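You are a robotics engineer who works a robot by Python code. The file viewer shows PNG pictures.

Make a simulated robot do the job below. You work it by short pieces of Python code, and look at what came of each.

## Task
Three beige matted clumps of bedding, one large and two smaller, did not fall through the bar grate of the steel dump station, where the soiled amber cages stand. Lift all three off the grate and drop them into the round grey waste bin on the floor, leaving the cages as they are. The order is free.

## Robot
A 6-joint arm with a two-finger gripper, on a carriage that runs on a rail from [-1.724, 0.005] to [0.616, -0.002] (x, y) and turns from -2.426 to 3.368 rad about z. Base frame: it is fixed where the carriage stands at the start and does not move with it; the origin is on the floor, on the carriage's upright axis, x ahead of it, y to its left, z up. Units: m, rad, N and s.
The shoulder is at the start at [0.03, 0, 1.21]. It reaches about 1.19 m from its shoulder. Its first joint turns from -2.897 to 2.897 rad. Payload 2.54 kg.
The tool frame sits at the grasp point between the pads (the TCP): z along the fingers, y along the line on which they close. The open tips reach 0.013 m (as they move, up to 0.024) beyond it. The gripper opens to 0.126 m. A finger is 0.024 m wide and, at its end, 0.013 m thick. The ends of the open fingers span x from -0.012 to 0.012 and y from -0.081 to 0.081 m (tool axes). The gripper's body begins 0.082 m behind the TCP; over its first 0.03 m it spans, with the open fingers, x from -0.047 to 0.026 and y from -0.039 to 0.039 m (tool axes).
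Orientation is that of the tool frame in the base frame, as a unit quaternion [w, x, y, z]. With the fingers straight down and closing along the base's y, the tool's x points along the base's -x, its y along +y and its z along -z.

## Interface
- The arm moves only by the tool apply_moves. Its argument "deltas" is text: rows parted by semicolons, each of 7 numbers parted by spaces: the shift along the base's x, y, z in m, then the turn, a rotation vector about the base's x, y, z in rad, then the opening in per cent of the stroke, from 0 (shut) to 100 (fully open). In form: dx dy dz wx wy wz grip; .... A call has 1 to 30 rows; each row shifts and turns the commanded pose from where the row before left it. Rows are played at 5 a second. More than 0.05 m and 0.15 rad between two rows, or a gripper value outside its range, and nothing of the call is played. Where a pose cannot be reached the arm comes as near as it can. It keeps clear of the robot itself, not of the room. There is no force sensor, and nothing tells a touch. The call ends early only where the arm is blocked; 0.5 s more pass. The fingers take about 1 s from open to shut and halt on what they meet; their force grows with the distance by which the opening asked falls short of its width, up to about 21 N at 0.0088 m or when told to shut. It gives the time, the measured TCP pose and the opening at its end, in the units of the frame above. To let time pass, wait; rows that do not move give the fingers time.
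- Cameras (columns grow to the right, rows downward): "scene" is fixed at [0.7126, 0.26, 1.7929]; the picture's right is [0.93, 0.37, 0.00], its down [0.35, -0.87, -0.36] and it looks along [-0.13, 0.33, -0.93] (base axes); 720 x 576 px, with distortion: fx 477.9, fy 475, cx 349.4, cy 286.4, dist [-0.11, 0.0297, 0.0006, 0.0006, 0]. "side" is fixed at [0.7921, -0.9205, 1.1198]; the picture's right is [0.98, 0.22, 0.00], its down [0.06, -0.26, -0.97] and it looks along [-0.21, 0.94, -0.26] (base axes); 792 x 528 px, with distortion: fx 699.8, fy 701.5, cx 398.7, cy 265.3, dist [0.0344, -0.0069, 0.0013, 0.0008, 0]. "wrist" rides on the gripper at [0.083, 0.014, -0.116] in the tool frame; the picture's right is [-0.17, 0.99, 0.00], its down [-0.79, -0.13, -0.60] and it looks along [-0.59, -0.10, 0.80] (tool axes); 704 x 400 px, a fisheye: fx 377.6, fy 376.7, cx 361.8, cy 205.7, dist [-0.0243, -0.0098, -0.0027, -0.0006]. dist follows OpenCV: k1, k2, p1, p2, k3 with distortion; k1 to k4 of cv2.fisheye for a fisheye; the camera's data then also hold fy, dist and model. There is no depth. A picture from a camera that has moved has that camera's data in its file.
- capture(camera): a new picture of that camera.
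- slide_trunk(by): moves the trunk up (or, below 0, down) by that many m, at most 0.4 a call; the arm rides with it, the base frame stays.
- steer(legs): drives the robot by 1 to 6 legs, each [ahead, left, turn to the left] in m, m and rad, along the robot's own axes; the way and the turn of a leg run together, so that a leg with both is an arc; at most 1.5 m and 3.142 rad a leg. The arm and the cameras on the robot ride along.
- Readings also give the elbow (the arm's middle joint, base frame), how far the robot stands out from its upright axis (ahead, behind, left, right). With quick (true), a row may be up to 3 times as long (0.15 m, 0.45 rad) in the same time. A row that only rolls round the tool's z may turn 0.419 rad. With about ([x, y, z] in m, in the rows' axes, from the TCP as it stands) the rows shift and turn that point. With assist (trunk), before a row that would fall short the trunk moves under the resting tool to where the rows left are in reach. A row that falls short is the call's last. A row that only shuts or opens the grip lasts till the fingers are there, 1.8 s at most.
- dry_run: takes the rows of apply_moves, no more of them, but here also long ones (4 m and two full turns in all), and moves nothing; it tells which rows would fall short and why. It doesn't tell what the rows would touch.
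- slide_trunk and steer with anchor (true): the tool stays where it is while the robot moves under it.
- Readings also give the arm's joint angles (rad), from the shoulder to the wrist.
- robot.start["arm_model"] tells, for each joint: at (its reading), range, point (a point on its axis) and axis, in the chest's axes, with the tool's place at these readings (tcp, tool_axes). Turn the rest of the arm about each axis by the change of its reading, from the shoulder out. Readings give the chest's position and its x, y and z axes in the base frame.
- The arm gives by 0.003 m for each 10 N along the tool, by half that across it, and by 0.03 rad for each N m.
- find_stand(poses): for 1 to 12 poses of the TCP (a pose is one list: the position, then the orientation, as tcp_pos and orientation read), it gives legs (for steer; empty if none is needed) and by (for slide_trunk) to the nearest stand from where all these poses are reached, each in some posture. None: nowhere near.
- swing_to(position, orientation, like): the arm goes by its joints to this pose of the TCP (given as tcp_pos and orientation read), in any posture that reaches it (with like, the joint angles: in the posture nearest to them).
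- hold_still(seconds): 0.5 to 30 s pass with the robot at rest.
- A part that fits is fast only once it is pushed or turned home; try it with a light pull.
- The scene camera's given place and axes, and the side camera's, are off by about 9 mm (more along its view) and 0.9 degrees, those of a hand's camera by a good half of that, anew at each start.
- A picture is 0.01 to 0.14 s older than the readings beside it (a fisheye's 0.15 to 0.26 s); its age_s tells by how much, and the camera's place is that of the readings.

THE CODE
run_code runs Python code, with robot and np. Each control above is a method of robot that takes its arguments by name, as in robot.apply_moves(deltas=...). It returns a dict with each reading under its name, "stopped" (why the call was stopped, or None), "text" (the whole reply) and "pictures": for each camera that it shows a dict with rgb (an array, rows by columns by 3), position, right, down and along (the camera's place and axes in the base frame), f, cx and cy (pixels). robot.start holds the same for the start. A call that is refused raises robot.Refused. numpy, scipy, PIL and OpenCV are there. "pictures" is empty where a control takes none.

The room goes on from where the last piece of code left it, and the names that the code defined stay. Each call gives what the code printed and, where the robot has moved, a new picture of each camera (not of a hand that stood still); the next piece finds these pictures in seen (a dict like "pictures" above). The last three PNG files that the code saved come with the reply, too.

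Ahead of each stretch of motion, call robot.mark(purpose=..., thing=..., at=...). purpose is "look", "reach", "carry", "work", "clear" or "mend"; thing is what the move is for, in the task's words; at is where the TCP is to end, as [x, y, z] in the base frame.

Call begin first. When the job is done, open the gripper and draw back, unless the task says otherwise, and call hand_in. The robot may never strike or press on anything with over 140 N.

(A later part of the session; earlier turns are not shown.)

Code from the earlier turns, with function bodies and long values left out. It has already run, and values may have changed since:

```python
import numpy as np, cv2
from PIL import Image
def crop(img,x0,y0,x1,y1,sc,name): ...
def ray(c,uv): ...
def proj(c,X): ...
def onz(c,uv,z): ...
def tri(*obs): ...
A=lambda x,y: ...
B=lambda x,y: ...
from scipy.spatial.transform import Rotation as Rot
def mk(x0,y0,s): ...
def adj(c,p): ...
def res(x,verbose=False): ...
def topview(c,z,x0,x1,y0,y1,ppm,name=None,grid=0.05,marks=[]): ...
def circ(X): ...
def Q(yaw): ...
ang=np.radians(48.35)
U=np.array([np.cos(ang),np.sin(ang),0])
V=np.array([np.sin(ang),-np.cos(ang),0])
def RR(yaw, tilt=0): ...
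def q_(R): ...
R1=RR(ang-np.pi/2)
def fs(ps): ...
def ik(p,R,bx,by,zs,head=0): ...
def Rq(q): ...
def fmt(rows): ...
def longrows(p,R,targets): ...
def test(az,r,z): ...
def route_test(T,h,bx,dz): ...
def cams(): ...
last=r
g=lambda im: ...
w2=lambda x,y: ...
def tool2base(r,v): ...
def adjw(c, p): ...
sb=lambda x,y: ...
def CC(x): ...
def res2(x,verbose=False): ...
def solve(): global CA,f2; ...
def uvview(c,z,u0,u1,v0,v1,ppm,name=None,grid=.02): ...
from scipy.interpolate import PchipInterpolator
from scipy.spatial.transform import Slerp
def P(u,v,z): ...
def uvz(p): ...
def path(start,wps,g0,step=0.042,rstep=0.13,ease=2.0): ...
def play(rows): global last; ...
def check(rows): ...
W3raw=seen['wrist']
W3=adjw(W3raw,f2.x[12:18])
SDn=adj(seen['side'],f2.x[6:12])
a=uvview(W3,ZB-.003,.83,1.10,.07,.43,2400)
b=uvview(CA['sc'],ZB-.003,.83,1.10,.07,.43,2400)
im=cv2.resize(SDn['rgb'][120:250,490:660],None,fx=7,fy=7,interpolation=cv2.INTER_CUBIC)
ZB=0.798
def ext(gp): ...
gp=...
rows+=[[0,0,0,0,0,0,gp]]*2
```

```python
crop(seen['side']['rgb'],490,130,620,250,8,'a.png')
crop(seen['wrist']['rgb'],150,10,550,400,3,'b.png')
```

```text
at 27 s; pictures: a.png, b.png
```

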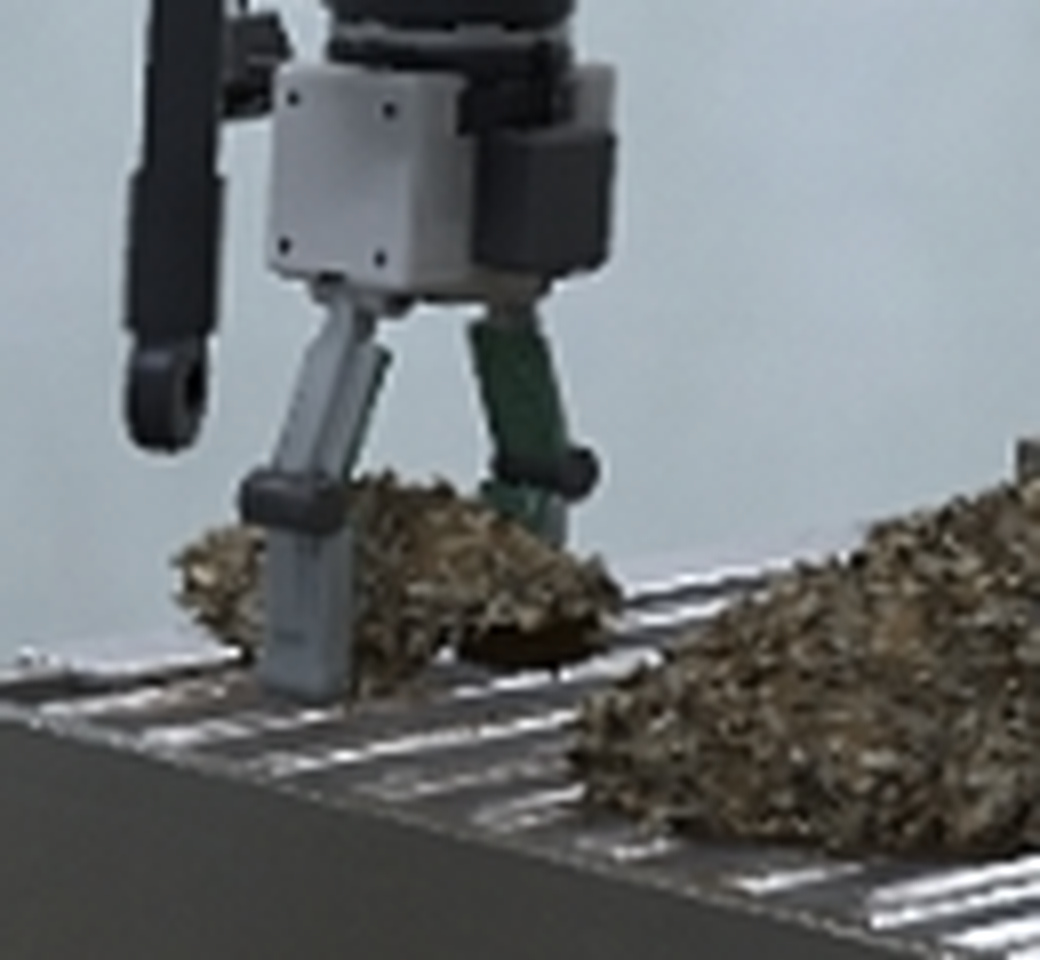

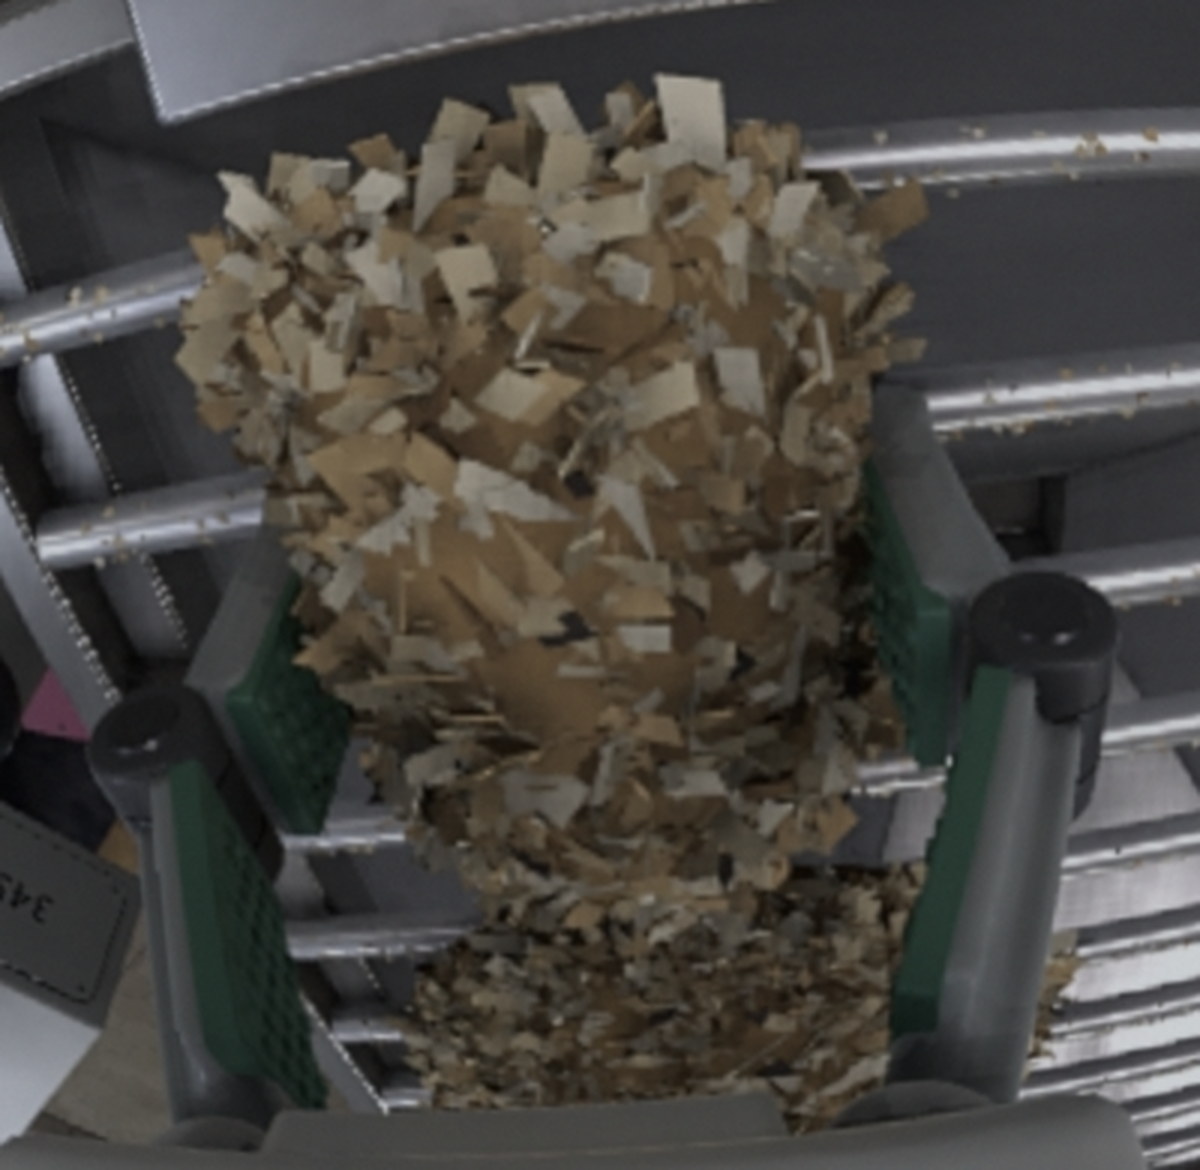

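```python
play([[0,0,0.0008,0,0,0,42],[0,0,0,0,0,0,32],[0,0,0,0,0,0,32]])
BIN=np.array([0.2435,0.407,0.55])
robot.mark(purpose="carry",thing="near small clump of bedding",at=[float(x) for x in BIN])
play(path(last,[(P(.952,.170,.89),R1,32)],32,step=.025))
crop(last['pictures']['side']['rgb'],490,100,620,250,7,'a.png') if 'side' in last['pictures'] else None
```

```text
stopped None t 28.7 tcp [0.7639, 0.6009, 0.8244] uvz [0.9567 0.1715 0.8244] q [0.001, 0.353, 0.935, -0.001] w 0.0392 j [0.269, 0.344, 0.0, 2.166, -0.002, 1.573, 2.04]
stopped None t 30.2 tcp [0.7599, 0.598, 0.8907] uvz [0.9518 0.1704 0.8907] q [0.002, 0.359, 0.933, -0.001] w 0.0392 j [0.264, 0.262, 0.0, 2.012, -0.002, 1.574, 2.054]
at 30 s; pictures: scene, wrist, side
```

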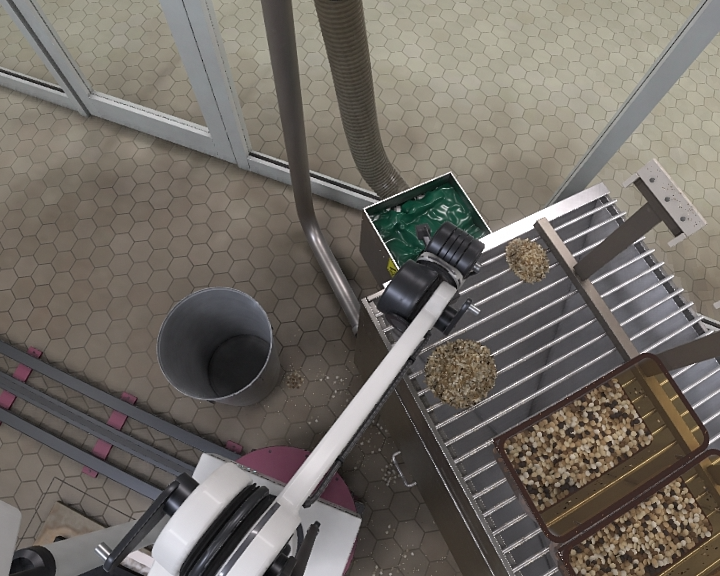

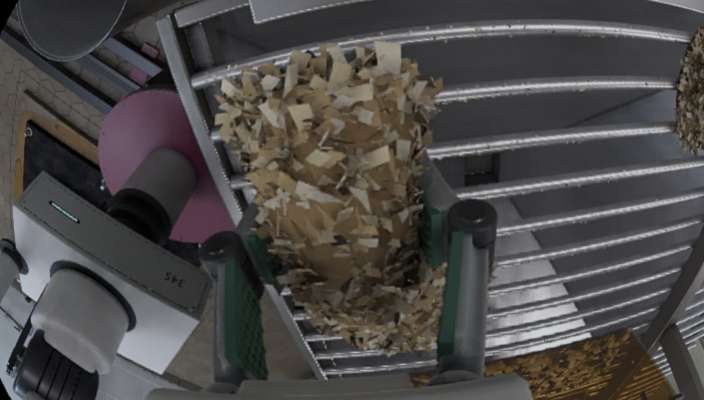

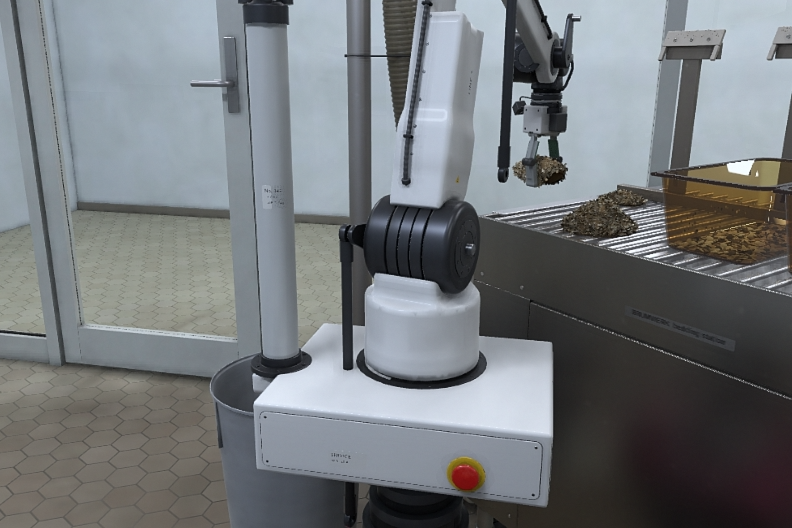

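```python
RB=RR(0.0)
rows=path(last,[([0.52,0.55,0.885],RR(-.42),32),([0.33,0.465,0.76],RR(-.15),32),(BIN,RB,32)],32,step=.04,ease=3)
if check(rows): play(rows)
```

```text
22 every row is in reach
stopped None t 35.0 tcp [0.2434, 0.4079, 0.5493] uvz [ 0.4665 -0.0892  0.5493] q [-0.003, -0.001, 1.0, -0.001] w 0.0392 j [-0.756, 0.796, 0.0, 2.875, 0.007, 1.571, 2.339]
at 35 s; pictures: scene, wrist, side
```

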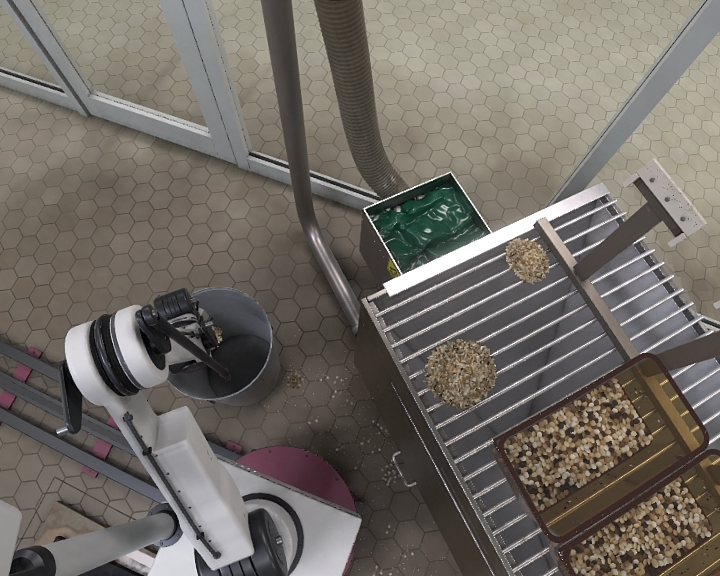

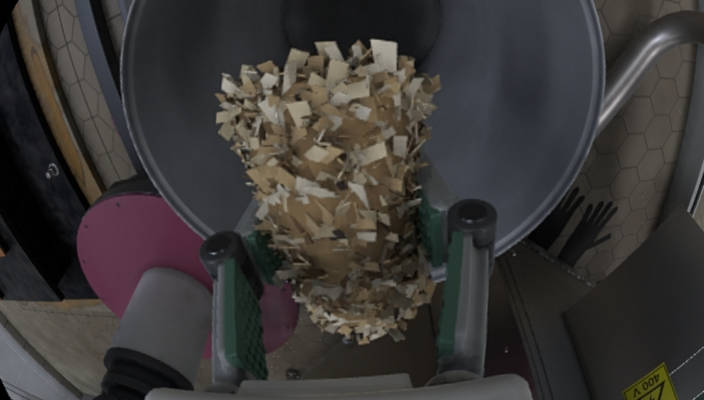

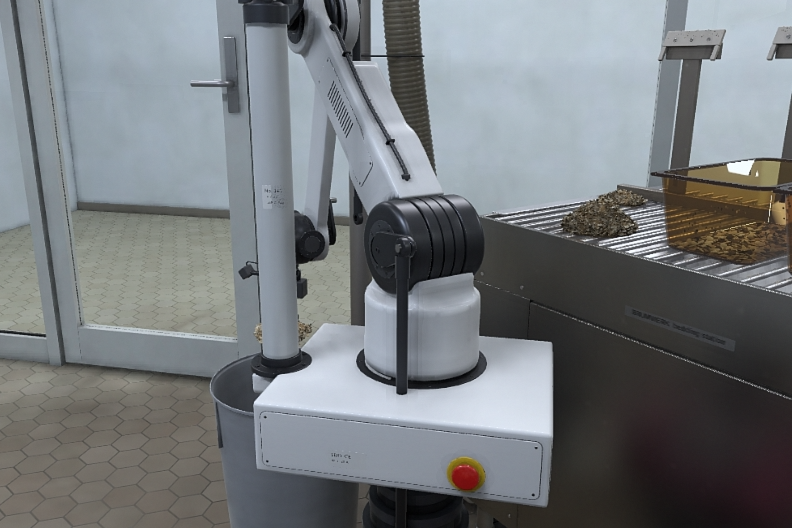

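```python
Wn=adjw(seen['wrist'],f2.x[12:18]); print('rim',circ(onz(Wn,[(122,80),(131,10),(135,150),(170,205),(604,80),(595,10),(590,160),(550,220),(490,260)],.448)))
robot.mark(purpose="clear",thing="near small clump of bedding",at=[float(x) for x in BIN])
play([[0,0,0,0,0,0,65],[0,0,0,0,0,0,100],[0,0,0,0,0,0,100]])
```

```text
rim [0.2515 0.4072 0.1713]
stopped None t 36.5 tcp [0.2442, 0.4071, 0.5509] uvz [ 0.4665 -0.0881  0.5509] q [-0.003, -0.001, 1.0, -0.002] w 0.1243 j [-0.756, 0.798, 0.0, 2.873, 0.007, 1.571, 2.339]
at 37 s; pictures: scene, wrist, side
```

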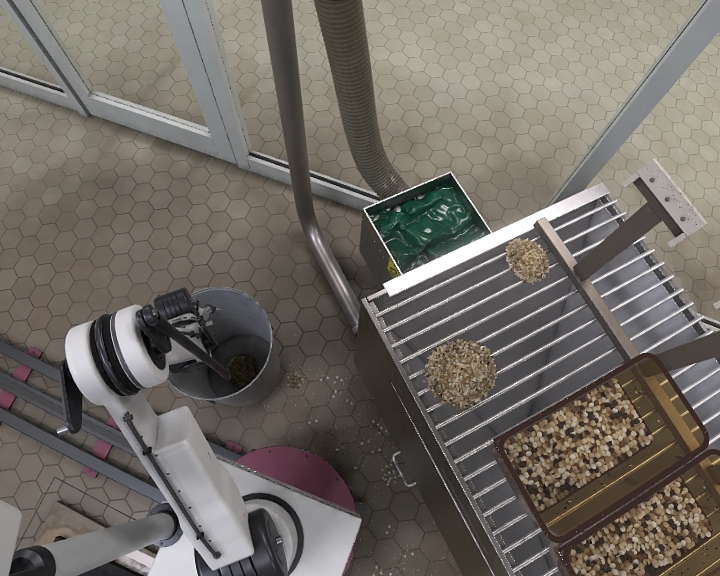

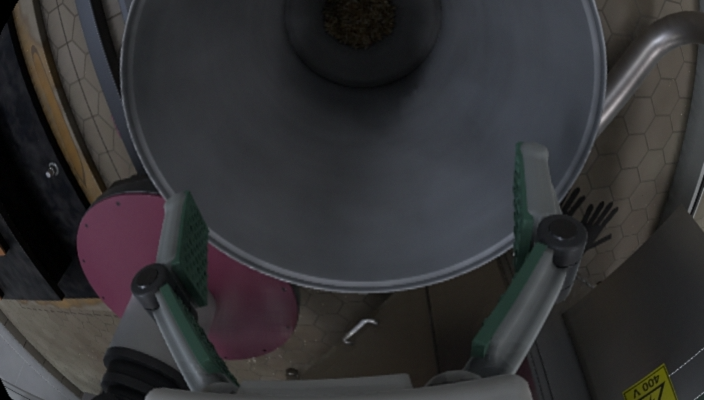

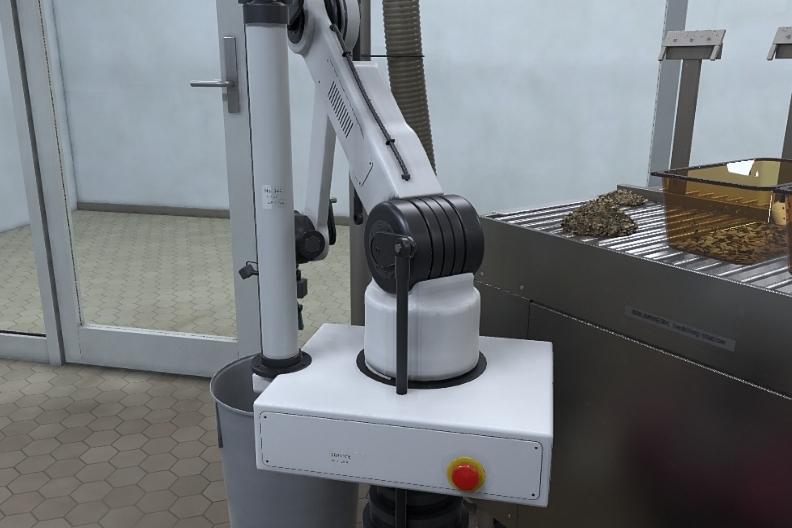

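```python
RL=RR(ang); BIN=np.array([0.247,0.407,0.55])
robot.mark(purpose="reach",thing="large clump of bedding",at=[float(x) for x in P(.957,.326,.814)])
rows=path(last,[([0.33,0.465,0.77],RR(.2),100),([0.53,0.52,0.905],RR(.45),100),([0.79,0.505,0.925],RR(.78),100),(P(.957,.326,.895),RL,100)],100,step=.045,ease=2.5)
if check(rows): play(rows)
W4=adjw(seen['wrist'] if 'wrist' not in last['pictures'] else last['pictures']['wrist'],f2.x[12:18])
a=uvview(W4,.81,.83,1.10,.20,.46,2400); b=uvview(CA['sc'],.81,.83,1.10,.20,.46,2400)
Image.fromarray(np.hstack([a,b])).save('a.png')
```

```text
22 every row is in reach
stopped None t 41.4 tcp [0.8798, 0.4992, 0.8946] uvz [0.9577 0.3256 0.8946] q [-0.002, -0.411, 0.912, 0.001] w 0.1248 j [0.529, 0.159, 0.0, 2.03, 0.003, 1.573, 0.209]
at 41 s; pictures: scene, wrist, side, a.png
```

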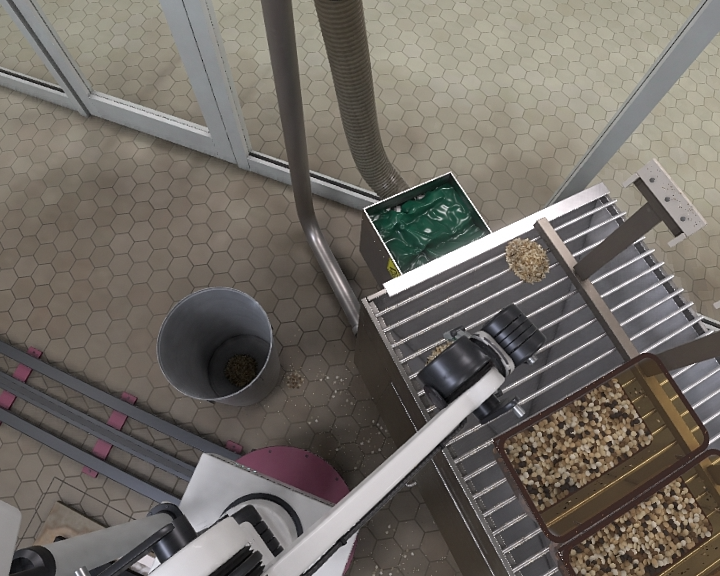

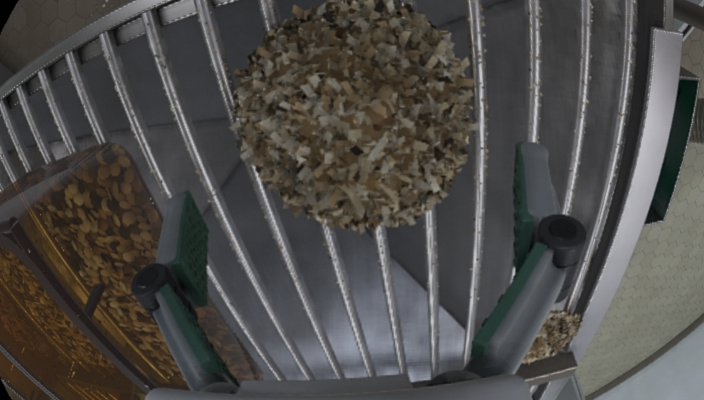

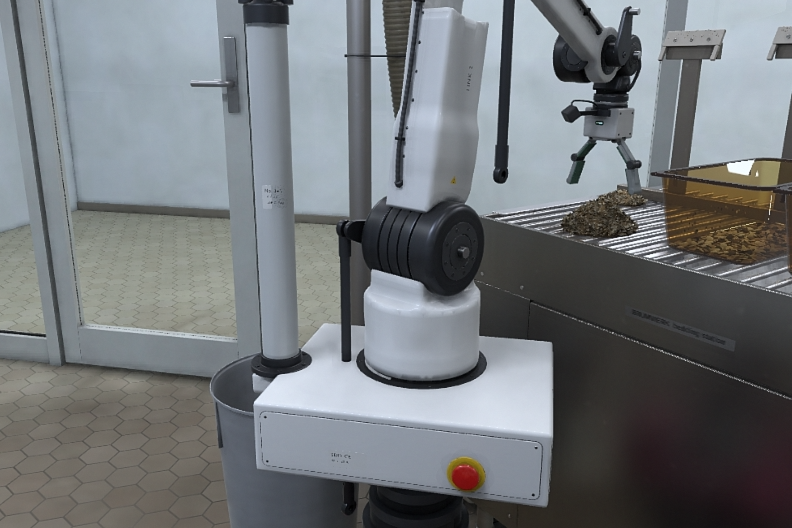

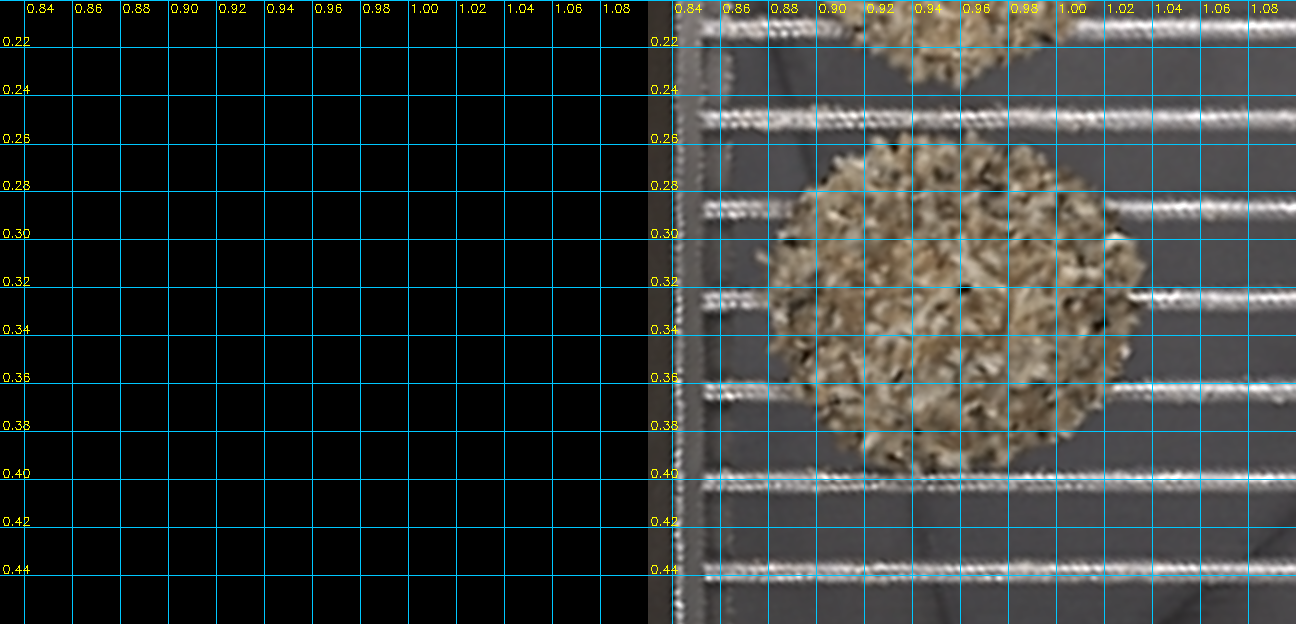

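```python
W4=adjw(seen['wrist'],f2.x[12:18])
a=uvview(W4,.812,.83,1.10,.20,.46,2400); b=uvview(W4,.795,.83,1.10,.20,.46,2400)
Image.fromarray(np.hstack([a,b])).save('a.png')
```

```text
at 41 s; pictures: a.png
```

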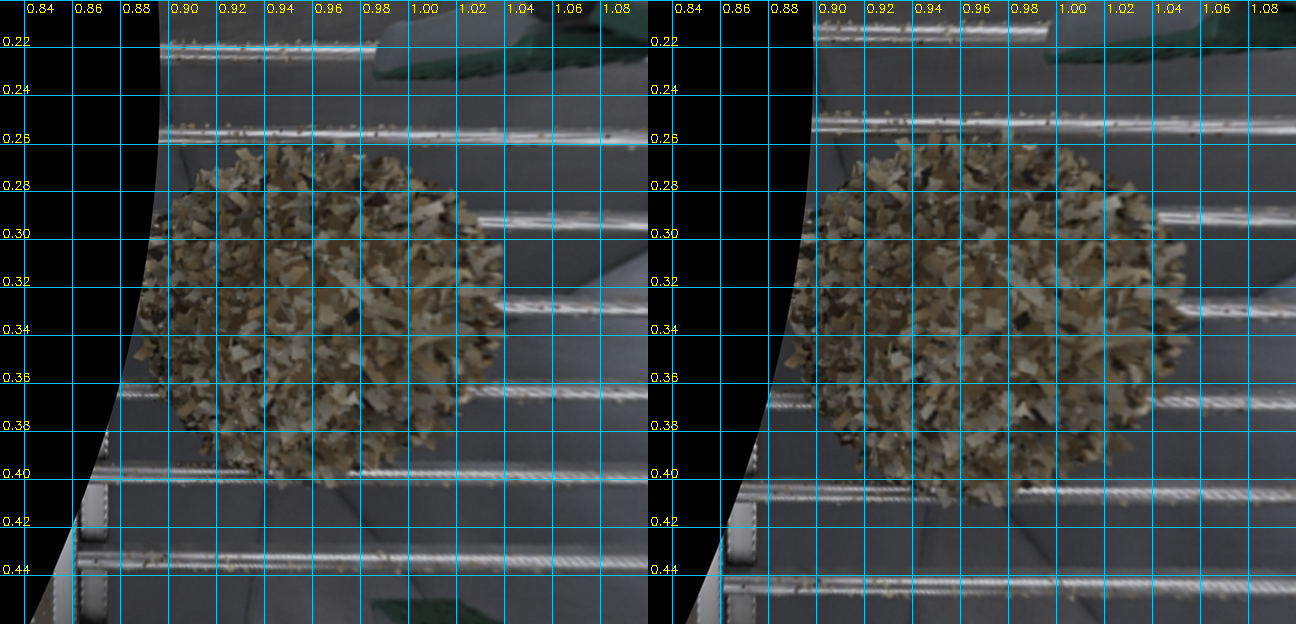

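```python
rows=path(last,[(P(.958,.327,ZB+.003+ext(100)),RL,100)],100,step=.02)
gp=100
for gn in [88,76,64,52,42]:
    rows.append([0,0,ext(gn)-ext(gp),0,0,0,gn]); gp=gn
rows+=[[0,0,0,0,0,0,gp]]
play(rows)
```

```text
stopped None t 45.2 tcp [0.8808, 0.4993, 0.8243] uvz [0.9584 0.3263 0.8243] q [0.0, -0.41, 0.912, 0.0] w 0.0535 j [0.531, 0.246, 0.0, 2.208, 0.0, 1.573, 0.209]
at 45 s; pictures: scene, wrist, side
```

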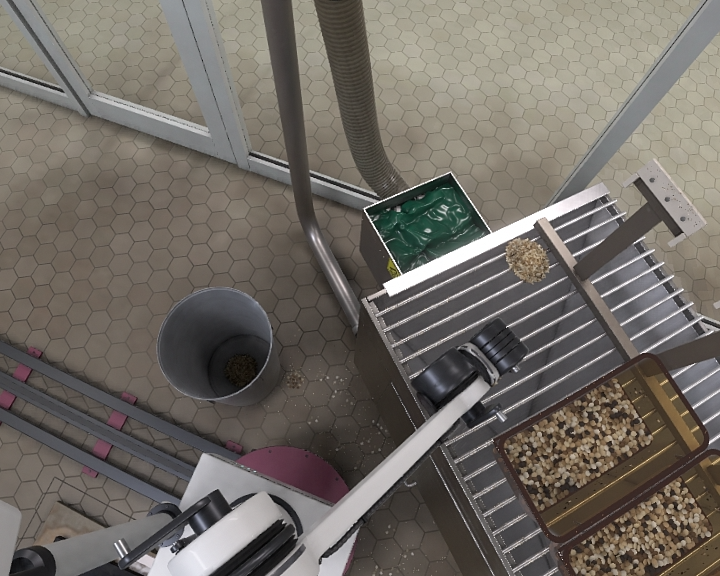

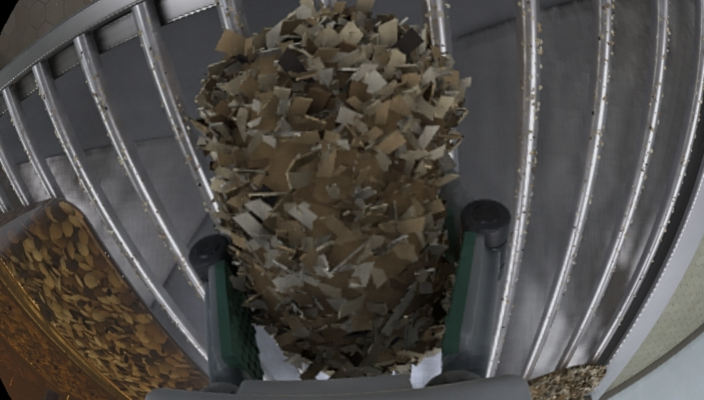

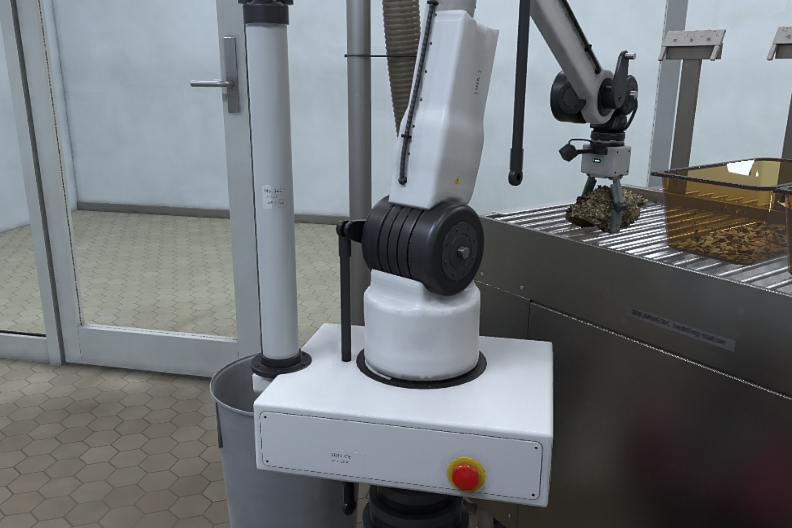

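```python
robot.mark(purpose="carry",thing="large clump of bedding",at=[float(x) for x in BIN])
play([[0,0,0,0,0,0,36]]+path(last,[(P(.952,.322,.89),RL,36)],36,step=.025))
```

```text
stopped None t 47.2 tcp [0.872, 0.4971, 0.8895] uvz [0.951  0.3212 0.8895] q [-0.001, -0.407, 0.914, -0.001] w 0.0444 j [0.518, 0.152, 0.0, 2.044, 0.0, 1.573, 0.229]
at 47 s; pictures: scene, wrist, side
```

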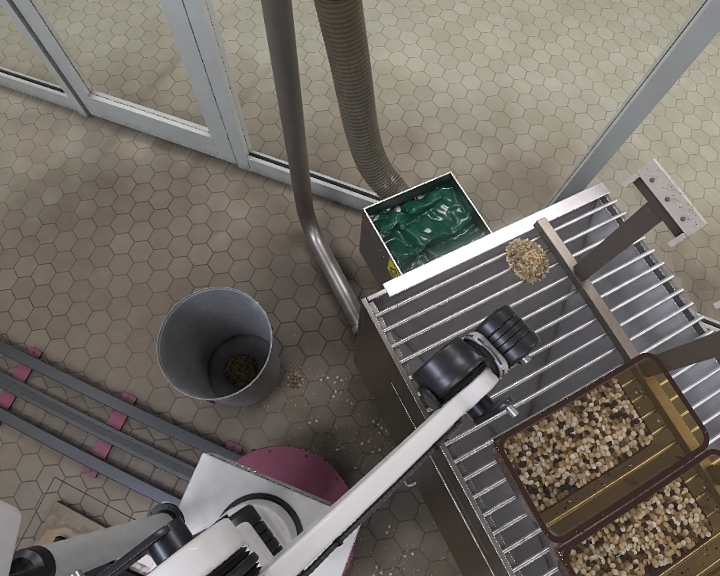

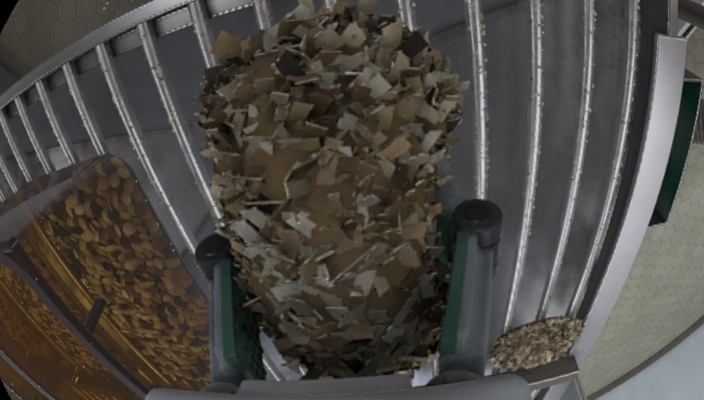

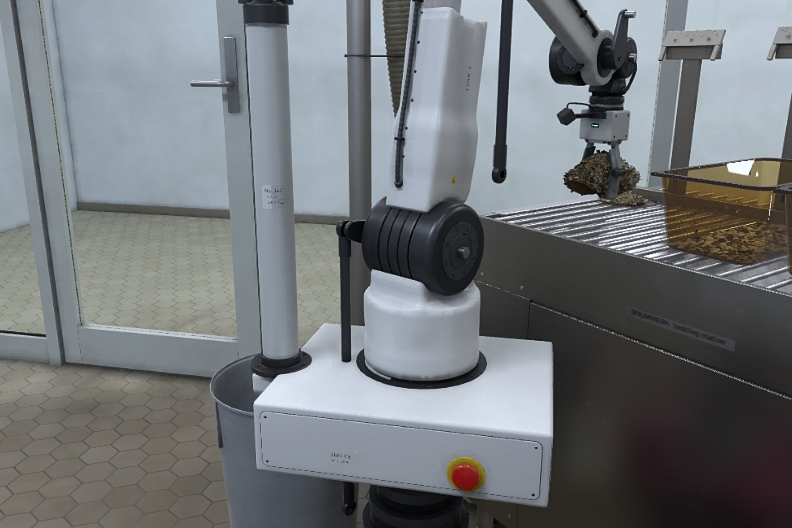

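```python
rows=path(last,[([0.51,0.51,0.885],RL,36),([0.325,0.455,0.76],RL,36),(BIN,RL,36)],36,step=.04,ease=3)
if check(rows): play(rows)
```

```text
24 every row is in reach
stopped None t 52.6 tcp [0.2474, 0.4063, 0.5513] uvz [ 0.468  -0.0852  0.5513] q [0.003, -0.411, 0.911, 0.002] w 0.0444 j [-0.759, 0.794, 0.0, 2.88, -0.007, 1.569, 1.499]
at 53 s; pictures: scene, wrist, side
```

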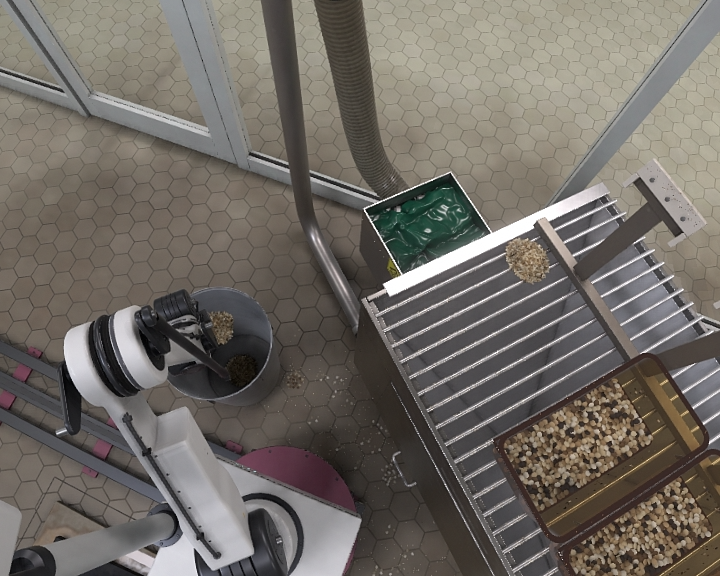

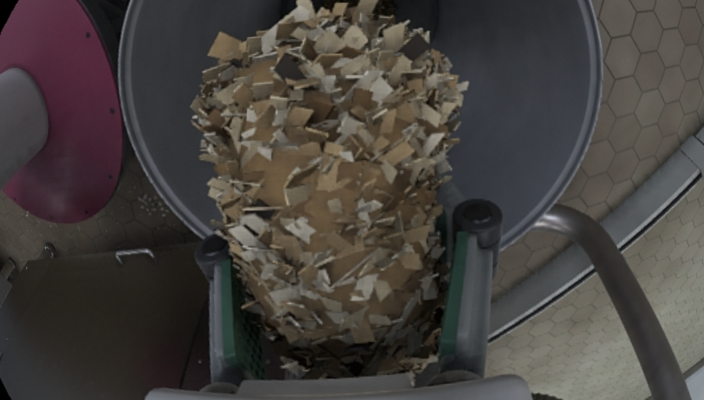

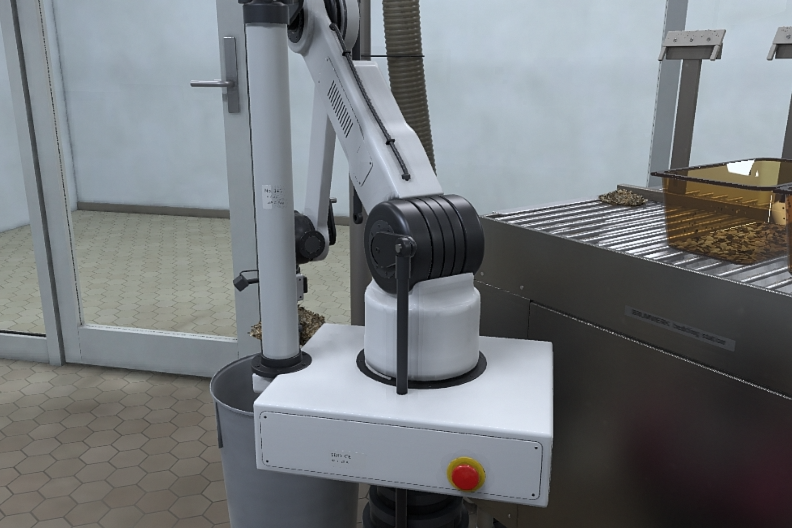

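```python
robot.mark(purpose="clear",thing="large clump of bedding",at=[float(x) for x in BIN])
play([[0,0,0,0,0,0,68],[0,0,0,0,0,0,100],[0,0,0,0,0,0,100]])
```

```text
stopped None t 54.1 tcp [0.2474, 0.4063, 0.5509] uvz [ 0.468  -0.0852  0.5509] q [0.003, -0.411, 0.911, 0.002] w 0.1246 j [-0.759, 0.796, 0.0, 2.88, -0.007, 1.569, 1.499]
at 54 s; pictures: scene, wrist, side
```

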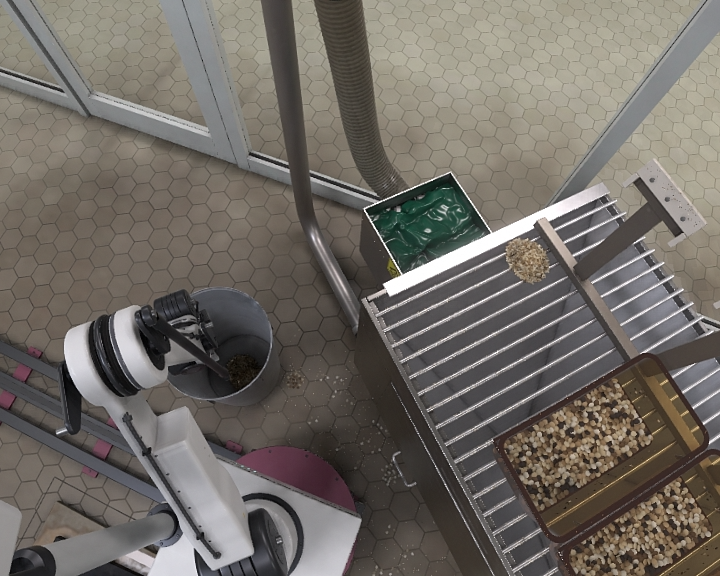

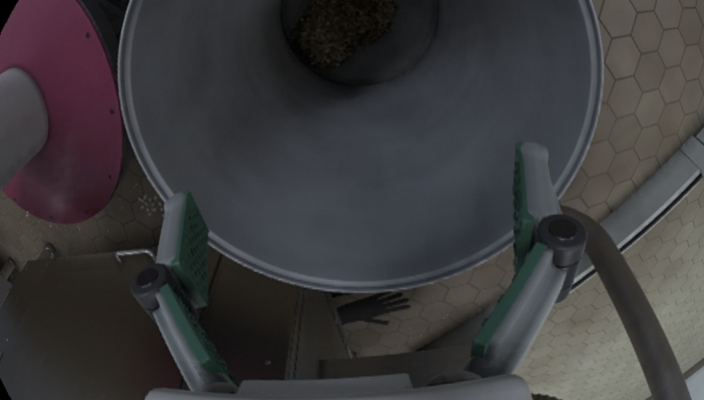

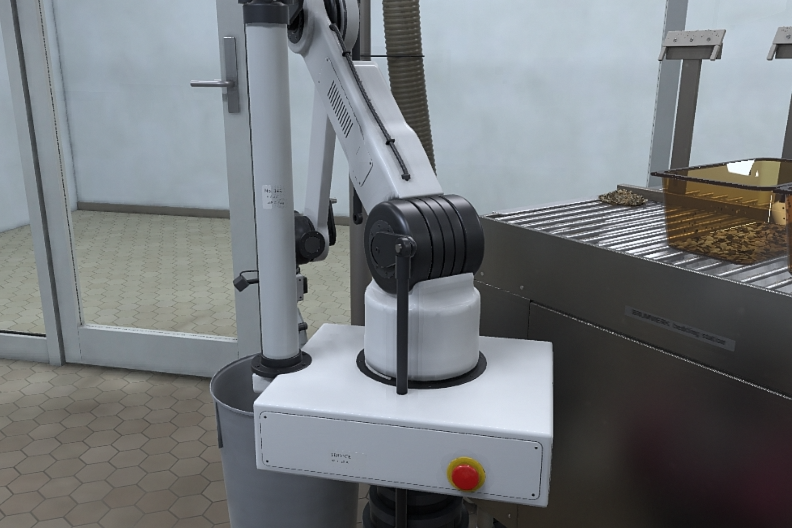

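```python
T3=np.radians(15); R3=RR(ang,T3)
z3=lambda gp: ZB+.003+ext(gp)*np.cos(T3)+.012*np.sin(T3)
robot.mark(purpose="reach",thing="far small clump of bedding",at=[float(x) for x in P(1.228,.171,z3(100))])
rows=path(last,[([0.34,0.47,0.77],RR(ang,.04),100),([0.54,0.57,0.89],RR(ang,.12),100),(P(1.11,.14,.90),R3,100),(P(1.213,.171,.868),R3,100)],100,step=.045,ease=3)
if check(rows): play(rows)
```

```text
25 every row is in reach
stopped None t 59.7 tcp [0.9336, 0.7928, 0.8687] uvz [1.2128 0.1707 0.8687] q [0.118, -0.404, 0.905, 0.052] w 0.1246 j [0.386, 0.674, 0.0, 1.881, -0.094, 1.33, 0.37]
at 60 s; pictures: scene, wrist, side
```

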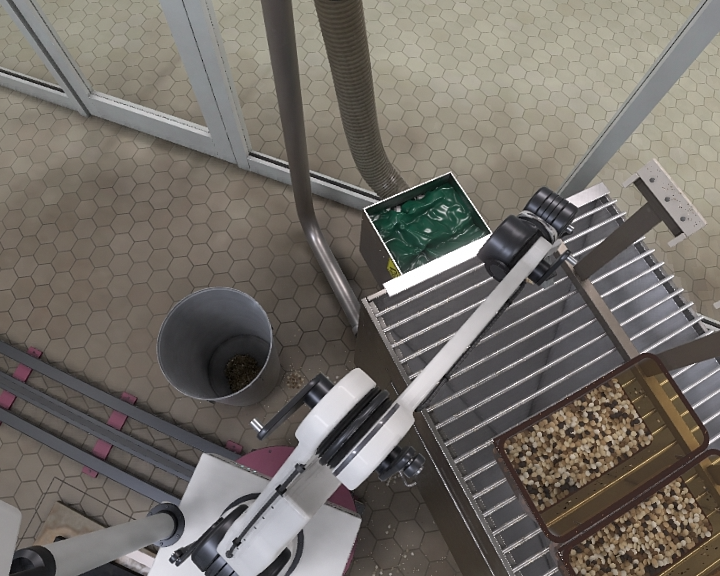

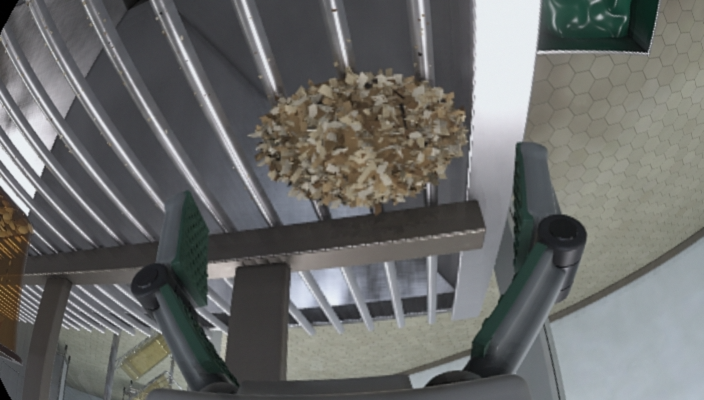

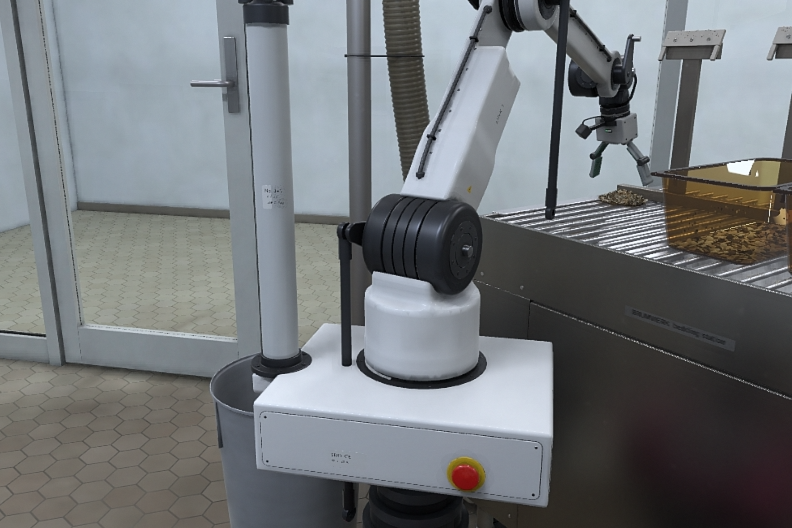

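```python
W5=adjw(seen['wrist'],f2.x[12:18])
a=uvview(W5,.807,1.12,1.34,.05,.33,2400); b=uvview(W5,.795,1.12,1.34,.05,.33,2400); c=uvview(CA['sc'],.795,1.12,1.34,.05,.33,2400)
Image.fromarray(np.hstack([a,b,c])).save('a.png')
```

```text
at 60 s; pictures: a.png
```

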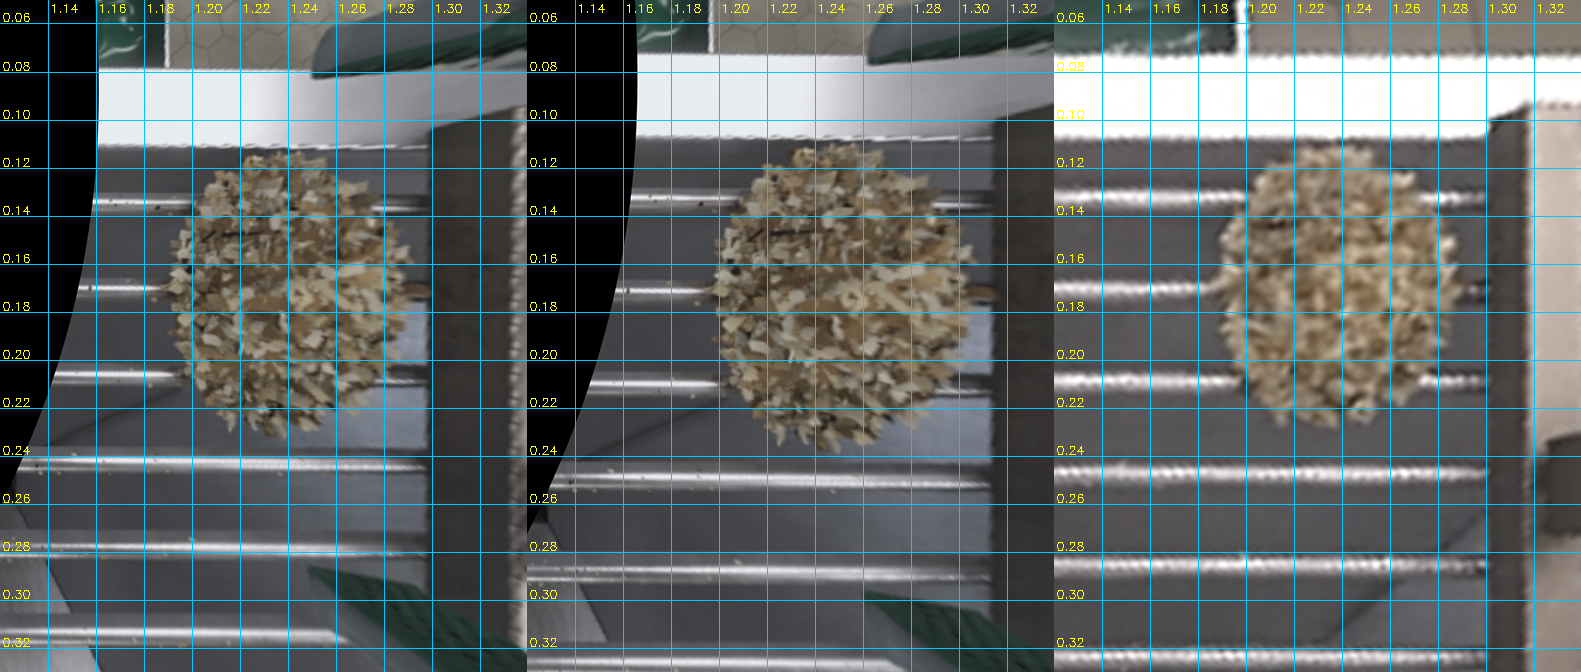

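```python
ZB=0.799
rows=path(last,[(P(1.230,.170,z3(100)),R3,100)],100,step=.02)
gp=100
for gn in [88,76,64,52,41,30]:
    rows.append([0,0,z3(gn)-z3(gp),0,0,0,gn]); gp=gn
rows+=[[0,0,0,0,0,0,gp]]
play(rows)
if not last['stopped']:
    robot.mark(purpose="carry",thing="far small clump of bedding",at=[float(x) for x in BIN])
    play(path(last,[(P(1.221,.170,.855),R3,30),(P(1.19,.165,.888),R3,30)],30,step=.025))
```

```text
stopped None t 62.2 tcp [0.9428, 0.8079, 0.8206] uvz [1.2302 0.1676 0.8206] q [0.119, -0.407, 0.904, 0.055] w 0.0819 j [0.389, 0.744, 0.0, 1.946, -0.087, 1.323, 0.361]
stopped None t 63.9 tcp [0.9153, 0.7775, 0.8935] uvz [1.1893 0.1672 0.8935] q [0.119, -0.406, 0.905, 0.051] w 0.0368 j [0.368, 0.607, 0.0, 1.859, -0.101, 1.33, 0.384]
at 64 s; pictures: scene, wrist, side
```

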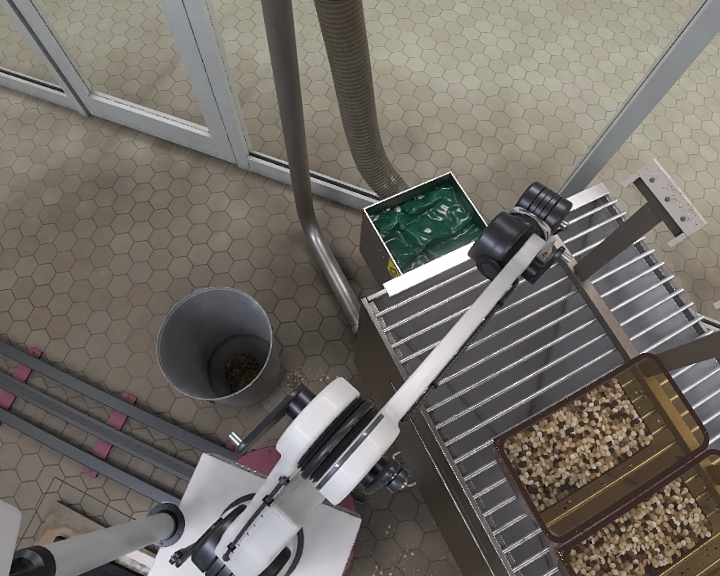

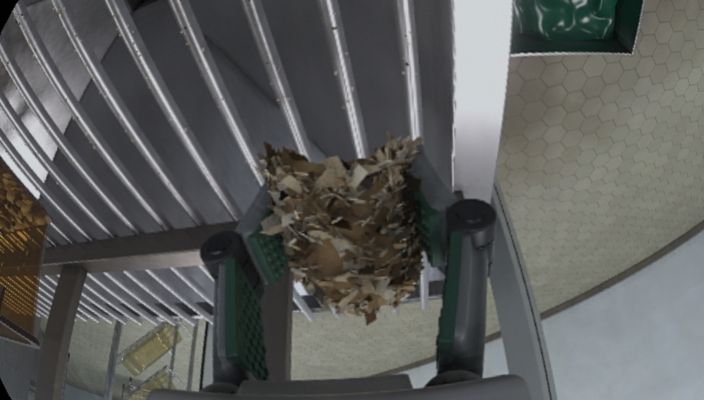

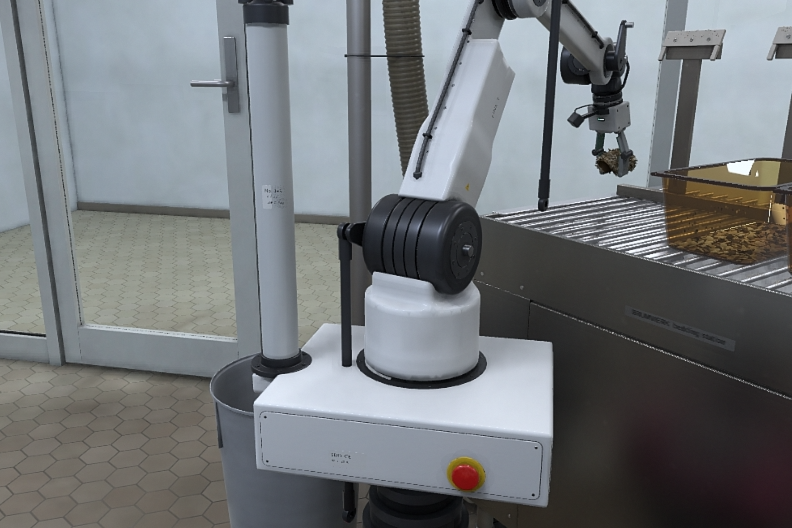

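```python
crop(seen['side']['rgb'],560,95,670,215,9,'a.png')
crop(seen['wrist']['rgb'],180,100,520,380,4,'b.png')
r2=robot.capture(camera='wrist'); crop(r2['pictures']['wrist']['rgb'],180,100,520,380,4,'c.png')
```

```text
at 64 s; pictures: a.png, b.png, c.png
```

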